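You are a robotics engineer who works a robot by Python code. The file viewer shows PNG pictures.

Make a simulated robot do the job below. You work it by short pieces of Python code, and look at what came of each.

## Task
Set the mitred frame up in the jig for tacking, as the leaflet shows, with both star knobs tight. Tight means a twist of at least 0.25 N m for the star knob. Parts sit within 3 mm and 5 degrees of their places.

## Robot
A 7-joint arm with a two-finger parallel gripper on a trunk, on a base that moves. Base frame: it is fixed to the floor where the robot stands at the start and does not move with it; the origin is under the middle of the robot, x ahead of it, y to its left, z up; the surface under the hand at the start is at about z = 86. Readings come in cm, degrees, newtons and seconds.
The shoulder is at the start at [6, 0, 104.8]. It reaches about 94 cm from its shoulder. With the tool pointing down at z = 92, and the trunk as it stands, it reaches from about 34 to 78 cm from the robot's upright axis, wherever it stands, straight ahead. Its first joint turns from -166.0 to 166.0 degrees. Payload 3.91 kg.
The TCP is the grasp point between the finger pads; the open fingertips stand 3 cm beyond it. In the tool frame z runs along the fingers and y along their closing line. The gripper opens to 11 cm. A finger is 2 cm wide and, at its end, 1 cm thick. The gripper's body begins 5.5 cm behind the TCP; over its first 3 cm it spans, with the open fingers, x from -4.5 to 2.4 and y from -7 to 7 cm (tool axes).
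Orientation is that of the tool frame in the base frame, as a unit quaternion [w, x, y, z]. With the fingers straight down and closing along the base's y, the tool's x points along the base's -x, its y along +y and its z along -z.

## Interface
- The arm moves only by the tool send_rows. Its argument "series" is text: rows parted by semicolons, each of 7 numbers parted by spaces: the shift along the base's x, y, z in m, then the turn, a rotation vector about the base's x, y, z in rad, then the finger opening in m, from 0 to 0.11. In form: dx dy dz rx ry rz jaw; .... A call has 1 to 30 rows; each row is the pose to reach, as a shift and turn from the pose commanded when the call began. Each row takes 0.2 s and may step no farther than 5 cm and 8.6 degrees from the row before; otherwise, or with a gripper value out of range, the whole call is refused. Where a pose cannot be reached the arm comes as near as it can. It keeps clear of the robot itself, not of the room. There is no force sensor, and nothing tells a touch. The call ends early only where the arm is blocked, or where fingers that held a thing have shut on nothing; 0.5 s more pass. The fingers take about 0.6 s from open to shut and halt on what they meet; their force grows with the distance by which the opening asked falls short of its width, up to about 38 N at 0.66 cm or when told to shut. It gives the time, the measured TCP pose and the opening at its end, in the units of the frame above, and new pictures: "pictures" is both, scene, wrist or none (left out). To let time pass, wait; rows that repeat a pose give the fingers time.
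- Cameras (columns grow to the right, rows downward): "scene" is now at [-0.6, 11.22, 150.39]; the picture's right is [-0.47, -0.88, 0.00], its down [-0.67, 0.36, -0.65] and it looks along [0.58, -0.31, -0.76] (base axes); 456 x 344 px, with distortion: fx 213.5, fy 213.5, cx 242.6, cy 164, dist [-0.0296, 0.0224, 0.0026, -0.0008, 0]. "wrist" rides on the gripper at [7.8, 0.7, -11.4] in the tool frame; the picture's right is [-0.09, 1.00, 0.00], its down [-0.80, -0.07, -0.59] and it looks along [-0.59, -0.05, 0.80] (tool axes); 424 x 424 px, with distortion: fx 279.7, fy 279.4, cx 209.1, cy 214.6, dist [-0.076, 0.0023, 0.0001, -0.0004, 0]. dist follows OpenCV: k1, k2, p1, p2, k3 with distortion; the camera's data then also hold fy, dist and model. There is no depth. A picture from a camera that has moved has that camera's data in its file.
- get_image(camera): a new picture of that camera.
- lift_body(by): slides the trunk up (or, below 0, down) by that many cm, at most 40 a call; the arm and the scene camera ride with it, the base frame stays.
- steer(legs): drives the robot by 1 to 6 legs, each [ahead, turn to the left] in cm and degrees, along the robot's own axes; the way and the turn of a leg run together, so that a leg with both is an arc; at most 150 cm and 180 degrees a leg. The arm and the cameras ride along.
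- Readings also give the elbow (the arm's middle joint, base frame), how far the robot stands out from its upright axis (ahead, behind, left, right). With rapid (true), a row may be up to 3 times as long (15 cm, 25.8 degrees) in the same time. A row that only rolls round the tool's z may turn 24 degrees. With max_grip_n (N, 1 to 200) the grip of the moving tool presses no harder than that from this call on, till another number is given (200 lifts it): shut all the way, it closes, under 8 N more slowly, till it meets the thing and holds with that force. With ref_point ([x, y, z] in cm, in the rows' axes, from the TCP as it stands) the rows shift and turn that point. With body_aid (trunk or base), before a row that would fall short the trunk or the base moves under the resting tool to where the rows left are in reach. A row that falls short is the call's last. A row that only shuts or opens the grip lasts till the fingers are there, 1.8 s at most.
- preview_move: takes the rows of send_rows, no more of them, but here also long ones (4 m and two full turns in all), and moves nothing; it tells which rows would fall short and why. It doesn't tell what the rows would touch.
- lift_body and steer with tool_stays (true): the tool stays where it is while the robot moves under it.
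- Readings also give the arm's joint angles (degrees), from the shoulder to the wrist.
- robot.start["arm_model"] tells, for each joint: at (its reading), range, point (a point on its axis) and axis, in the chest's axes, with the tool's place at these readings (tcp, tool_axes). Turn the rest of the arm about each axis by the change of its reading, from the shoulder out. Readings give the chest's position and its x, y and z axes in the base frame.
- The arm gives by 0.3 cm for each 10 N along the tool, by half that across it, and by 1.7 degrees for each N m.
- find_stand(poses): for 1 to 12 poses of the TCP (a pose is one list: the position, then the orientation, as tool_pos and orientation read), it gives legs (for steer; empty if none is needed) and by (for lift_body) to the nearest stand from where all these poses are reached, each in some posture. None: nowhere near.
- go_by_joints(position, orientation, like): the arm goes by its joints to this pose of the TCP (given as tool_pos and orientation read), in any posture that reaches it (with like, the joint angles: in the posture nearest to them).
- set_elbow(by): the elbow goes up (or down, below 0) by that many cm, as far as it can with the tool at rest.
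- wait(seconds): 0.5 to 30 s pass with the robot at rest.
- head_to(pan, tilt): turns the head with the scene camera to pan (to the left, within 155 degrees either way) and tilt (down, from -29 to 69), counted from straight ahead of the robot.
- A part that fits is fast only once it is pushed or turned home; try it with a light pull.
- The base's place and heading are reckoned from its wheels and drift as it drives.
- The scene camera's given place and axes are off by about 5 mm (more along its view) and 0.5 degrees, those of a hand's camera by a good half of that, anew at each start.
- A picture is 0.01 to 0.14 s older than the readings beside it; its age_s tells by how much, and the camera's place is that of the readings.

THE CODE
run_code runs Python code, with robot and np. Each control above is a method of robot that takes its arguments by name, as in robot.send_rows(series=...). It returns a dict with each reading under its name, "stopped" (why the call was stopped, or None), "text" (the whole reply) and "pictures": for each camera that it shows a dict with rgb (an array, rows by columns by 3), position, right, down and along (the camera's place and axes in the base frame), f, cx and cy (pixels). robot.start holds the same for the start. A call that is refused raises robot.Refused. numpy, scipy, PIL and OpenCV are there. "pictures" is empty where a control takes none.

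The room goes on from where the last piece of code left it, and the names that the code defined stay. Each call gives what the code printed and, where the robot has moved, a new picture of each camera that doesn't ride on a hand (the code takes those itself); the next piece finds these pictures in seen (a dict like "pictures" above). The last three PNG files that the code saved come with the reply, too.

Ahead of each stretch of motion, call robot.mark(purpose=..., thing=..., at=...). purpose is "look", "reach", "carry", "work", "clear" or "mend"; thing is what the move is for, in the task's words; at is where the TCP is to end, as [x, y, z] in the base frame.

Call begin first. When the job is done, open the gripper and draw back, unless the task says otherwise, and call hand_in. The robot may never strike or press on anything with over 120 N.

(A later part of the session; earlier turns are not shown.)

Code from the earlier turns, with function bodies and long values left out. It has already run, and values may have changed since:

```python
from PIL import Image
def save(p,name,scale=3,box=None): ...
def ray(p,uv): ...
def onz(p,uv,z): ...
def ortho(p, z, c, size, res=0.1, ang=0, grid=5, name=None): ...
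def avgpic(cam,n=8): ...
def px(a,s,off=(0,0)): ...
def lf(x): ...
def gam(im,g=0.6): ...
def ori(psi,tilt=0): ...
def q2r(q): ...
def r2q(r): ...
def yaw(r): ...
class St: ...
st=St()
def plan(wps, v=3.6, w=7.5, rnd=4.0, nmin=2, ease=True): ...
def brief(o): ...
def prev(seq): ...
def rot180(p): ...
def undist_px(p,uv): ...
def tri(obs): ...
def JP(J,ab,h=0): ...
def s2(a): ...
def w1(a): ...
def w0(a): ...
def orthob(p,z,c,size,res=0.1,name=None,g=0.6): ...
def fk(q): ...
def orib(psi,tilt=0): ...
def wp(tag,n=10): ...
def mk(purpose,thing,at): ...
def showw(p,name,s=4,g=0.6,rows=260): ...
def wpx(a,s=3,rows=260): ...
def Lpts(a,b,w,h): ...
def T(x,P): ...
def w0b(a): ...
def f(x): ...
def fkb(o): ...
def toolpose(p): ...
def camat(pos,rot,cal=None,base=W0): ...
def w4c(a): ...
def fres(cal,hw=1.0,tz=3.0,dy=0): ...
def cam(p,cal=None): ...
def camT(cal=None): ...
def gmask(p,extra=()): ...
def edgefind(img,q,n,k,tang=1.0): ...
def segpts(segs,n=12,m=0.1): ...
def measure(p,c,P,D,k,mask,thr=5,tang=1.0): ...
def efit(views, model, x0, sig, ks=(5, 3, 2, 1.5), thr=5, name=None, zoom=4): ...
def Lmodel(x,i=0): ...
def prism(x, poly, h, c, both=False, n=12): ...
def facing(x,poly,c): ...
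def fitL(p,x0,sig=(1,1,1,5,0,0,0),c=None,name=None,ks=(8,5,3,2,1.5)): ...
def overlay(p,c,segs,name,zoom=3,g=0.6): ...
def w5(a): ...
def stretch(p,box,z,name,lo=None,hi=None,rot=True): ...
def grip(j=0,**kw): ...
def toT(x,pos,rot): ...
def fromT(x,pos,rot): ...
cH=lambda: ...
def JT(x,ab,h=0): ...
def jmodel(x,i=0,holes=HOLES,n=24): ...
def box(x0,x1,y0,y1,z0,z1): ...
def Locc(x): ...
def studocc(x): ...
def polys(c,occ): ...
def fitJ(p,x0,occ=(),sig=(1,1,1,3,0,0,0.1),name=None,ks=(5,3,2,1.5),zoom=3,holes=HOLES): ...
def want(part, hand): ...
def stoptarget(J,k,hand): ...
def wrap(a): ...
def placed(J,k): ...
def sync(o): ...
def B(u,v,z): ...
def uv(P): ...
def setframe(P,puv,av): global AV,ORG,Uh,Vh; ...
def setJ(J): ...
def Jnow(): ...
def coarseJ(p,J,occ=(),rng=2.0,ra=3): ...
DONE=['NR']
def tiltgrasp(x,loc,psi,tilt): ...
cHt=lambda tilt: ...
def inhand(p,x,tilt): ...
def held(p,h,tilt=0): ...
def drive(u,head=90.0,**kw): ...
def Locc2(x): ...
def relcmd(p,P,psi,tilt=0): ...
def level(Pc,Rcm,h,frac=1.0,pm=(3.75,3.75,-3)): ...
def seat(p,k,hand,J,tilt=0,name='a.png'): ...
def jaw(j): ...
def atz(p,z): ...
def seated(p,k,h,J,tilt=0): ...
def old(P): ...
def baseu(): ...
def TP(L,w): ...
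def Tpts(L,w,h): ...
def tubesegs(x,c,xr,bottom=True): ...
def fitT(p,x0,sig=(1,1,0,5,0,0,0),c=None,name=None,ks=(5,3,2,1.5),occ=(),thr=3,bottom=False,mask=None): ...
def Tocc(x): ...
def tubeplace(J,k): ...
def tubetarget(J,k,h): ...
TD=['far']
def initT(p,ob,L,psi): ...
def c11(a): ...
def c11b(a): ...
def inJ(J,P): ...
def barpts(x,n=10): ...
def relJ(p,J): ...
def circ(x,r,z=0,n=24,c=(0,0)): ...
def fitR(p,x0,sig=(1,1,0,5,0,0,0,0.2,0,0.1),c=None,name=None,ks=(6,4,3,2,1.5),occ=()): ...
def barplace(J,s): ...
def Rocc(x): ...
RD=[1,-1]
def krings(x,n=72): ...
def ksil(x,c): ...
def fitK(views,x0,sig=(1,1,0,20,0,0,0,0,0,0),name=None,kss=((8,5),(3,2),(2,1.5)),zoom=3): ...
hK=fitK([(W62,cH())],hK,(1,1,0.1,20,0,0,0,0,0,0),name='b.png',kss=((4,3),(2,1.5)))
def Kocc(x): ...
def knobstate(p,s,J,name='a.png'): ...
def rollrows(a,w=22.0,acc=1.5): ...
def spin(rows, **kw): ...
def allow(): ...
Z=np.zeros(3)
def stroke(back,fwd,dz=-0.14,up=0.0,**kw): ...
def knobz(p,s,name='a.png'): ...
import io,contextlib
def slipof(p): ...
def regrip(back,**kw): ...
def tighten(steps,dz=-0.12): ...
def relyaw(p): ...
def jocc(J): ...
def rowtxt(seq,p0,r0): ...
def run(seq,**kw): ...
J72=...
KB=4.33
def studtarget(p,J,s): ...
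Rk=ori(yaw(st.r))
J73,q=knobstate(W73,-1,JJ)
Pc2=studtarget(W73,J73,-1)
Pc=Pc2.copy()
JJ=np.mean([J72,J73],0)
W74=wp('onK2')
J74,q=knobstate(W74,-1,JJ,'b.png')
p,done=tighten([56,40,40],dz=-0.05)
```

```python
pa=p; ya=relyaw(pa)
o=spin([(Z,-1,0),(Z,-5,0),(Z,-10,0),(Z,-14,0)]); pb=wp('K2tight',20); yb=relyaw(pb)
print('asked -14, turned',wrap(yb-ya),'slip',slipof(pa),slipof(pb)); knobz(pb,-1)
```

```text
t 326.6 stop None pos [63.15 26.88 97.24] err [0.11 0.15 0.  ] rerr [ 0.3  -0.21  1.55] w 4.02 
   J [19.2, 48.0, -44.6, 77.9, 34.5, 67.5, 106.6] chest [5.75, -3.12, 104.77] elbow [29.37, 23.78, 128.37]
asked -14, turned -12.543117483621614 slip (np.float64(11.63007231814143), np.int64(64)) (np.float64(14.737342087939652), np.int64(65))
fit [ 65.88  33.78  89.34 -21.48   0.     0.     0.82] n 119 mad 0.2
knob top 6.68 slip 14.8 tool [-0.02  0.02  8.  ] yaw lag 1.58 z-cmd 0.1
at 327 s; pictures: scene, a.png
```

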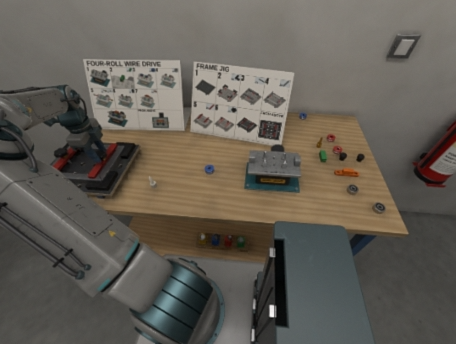

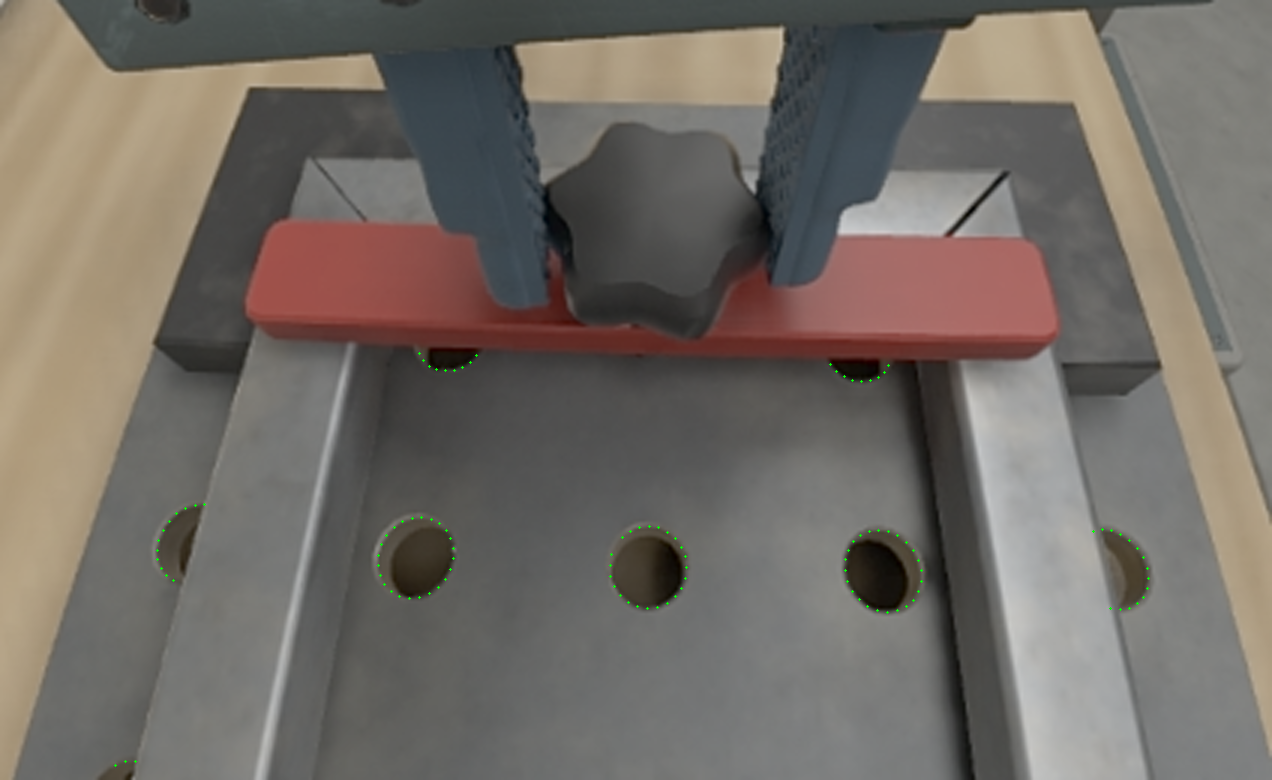

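```python
end=B(61.5,47,113)
mk('clear','star knob',end)
o=spin([(Z,0,6.0)]); pd=wp('K2open',20); yd=relyaw(pd); print('spring-back',wrap(yd-yb),'N m',wrap(yb-yd)/1.7,'slip',slipof(pd))
run(plan([(atz(st.p,104),None,7),(end,orib(-88),11)],rnd=2.5)); WF=wp('final',20)
JF=fitJ(WF,JJ,jocc(JJ),ks=(5,3,2,1.5)); showw(WF,'a.png',3)
c=cam(WF); segs=[]
for k in DONE: L=T(placed(JF,k),Lpts(7.5,7.5,2.5,1.8)); segs+=[[L[i],L[(i+1)%6]] for i in range(6)]
for k in TD: x=tubeplace(JF,k); L=T(x,Tpts(x[6],2.5,2.5)); segs+=[[L[i],L[(i+1)%4]] for i in range(4)]
for s in RD: L=T(barplace(JF,s),[[-8.5,-1.2,0],[8.5,-1.2,0],[8.5,1.2,0],[-8.5,1.2,0]]); segs+=[[L[i],L[(i+1)%4]] for i in range(4)]
overlay(WF,c,segs,'b.png',5); Image.open('b.png').crop((400,50,1700,1300)).save('b.png')
SF=avgpic('scene'); save(gam(SF['rgbf'],0.7),'c.png',3.2,(10,50,420,250))
for s in (1,-1):
    best=None
    for da in (0,15,30,45):
        with contextlib.redirect_stdout(io.StringIO()): x=fitK([(WF,c)],np.r_[JT(JF,[7.5*s,0],6.6),da,0,0,hK[6:]],(1,1,0,30,0,0,0,0,0,0),kss=((4,3),(2,1.5)))
        n=efit.M[0][0].sum()
        if best is None or n>best[0]: best=(n,x)
    print('knob',s,inJ(JF,best[1][:3]))
    x=fitR(WF,np.r_[barplace(JF,s)[:7],2.4,1,0.6],(1,1,0,5,0,0,0,0.2,0,0),ks=(3,2,1.5),occ=Kocc(best[1])); print('bar',s,inJ(JF,x[:3]),x[3]-JF[3])
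```

```text
t 327.1 stop None pos [62.99 26.76 97.32] err [-0.05  0.03  0.08] rerr [ 0.46  0.34 -0.01] w 5.98 
   J [19.3, 48.2, -44.7, 77.8, 34.9, 68.1, 107.7] chest [5.72, -3.12, 104.77] elbow [29.78, 23.61, 127.94]
spring-back -1.413156743912623 N m 0.8312686728897782 slip (np.float64(17.03905801422532), np.int64(79))
t 329.5 stop None pos [ 65.86  38.51 111.61] err [-0.47 -2.25 -1.39] rerr [-0.09 -0.07  0.5 ] w 10.79 
   J [33.4, 64.8, -43.8, 9.5, 41.2, 108.2, 137.4] chest [5.73, -3.13, 104.75] elbow [38.5, 20.93, 118.23]
fit [ 65.8   33.81  89.39 -21.44   0.     0.     0.81] n 235 mad 0.16
knob 1 [0.04 7.46 6.6 ]
fit [ 68.65  40.76  93.01 -21.71   0.     0.    17.     2.62   1.     0.6 ] n 60 mad 0.15
bar 1 [0.11 7.51 3.62] -0.2757481570077722
knob -1 [ 0.02 -7.53  6.6 ]
fit [ 63.24  26.81  93.01 -21.56   0.     0.    17.     2.43   1.     0.6 ] n 87 mad 0.2
bar -1 [ 0.17 -7.45  3.62] -0.12283734019374037
at 329 s; pictures: scene, a.png, b.png, c.png
```

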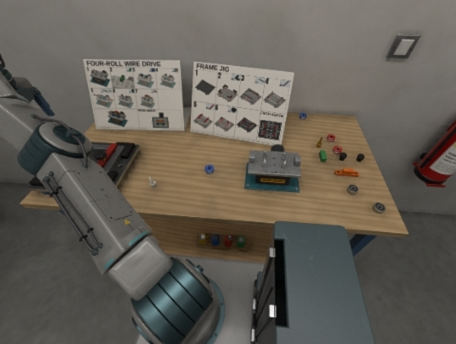

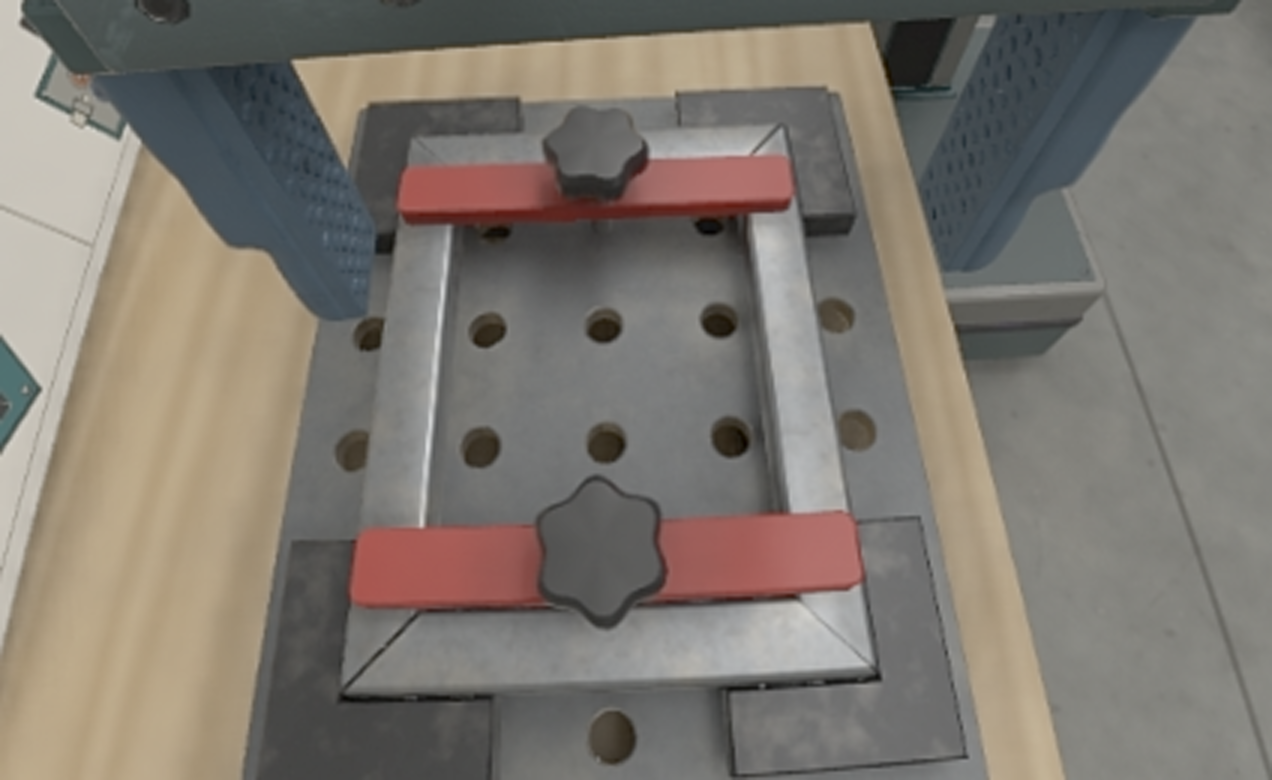

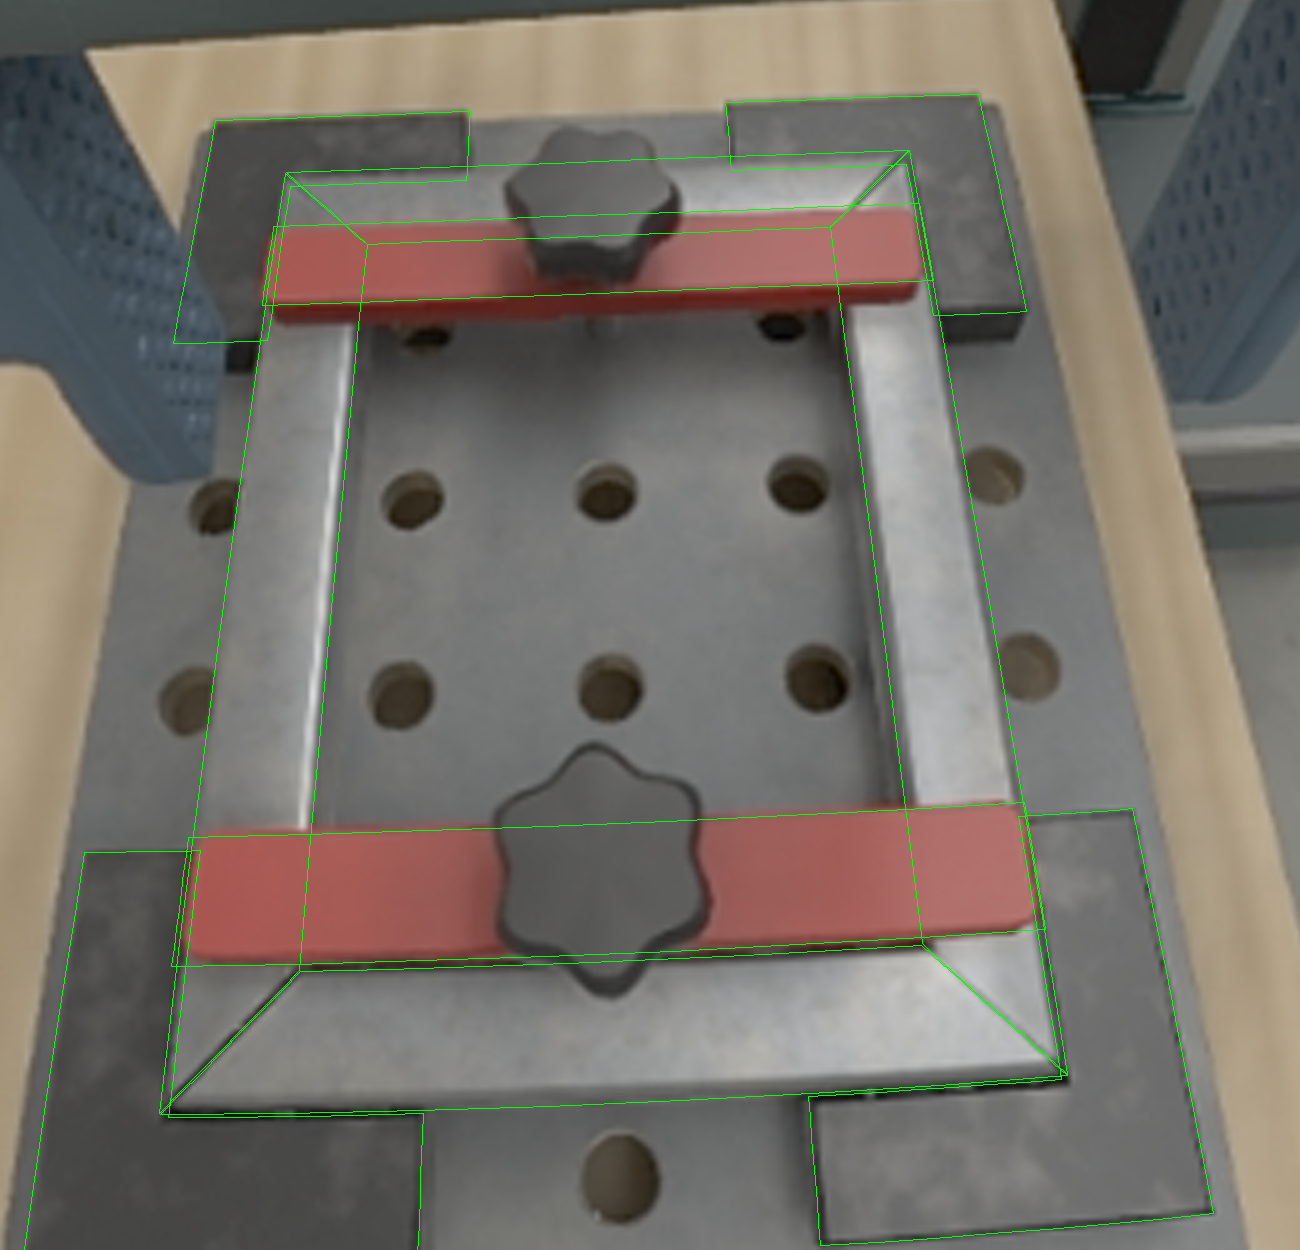

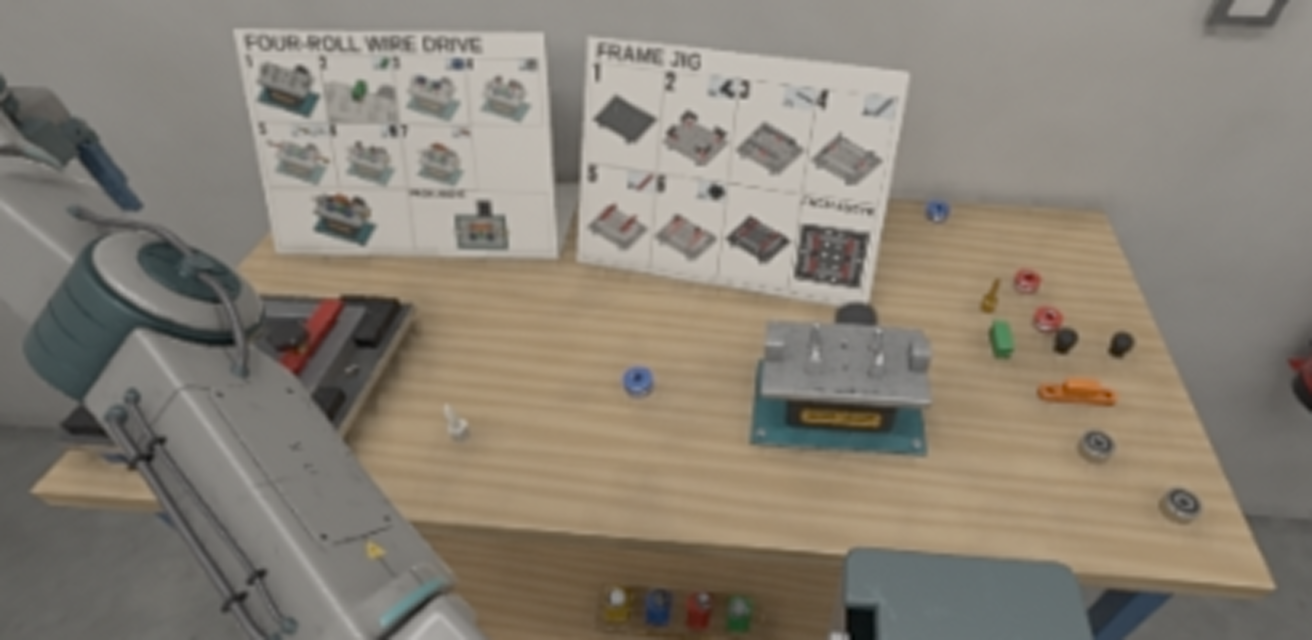

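Request:
hand_in()

```text
Handed in.
```

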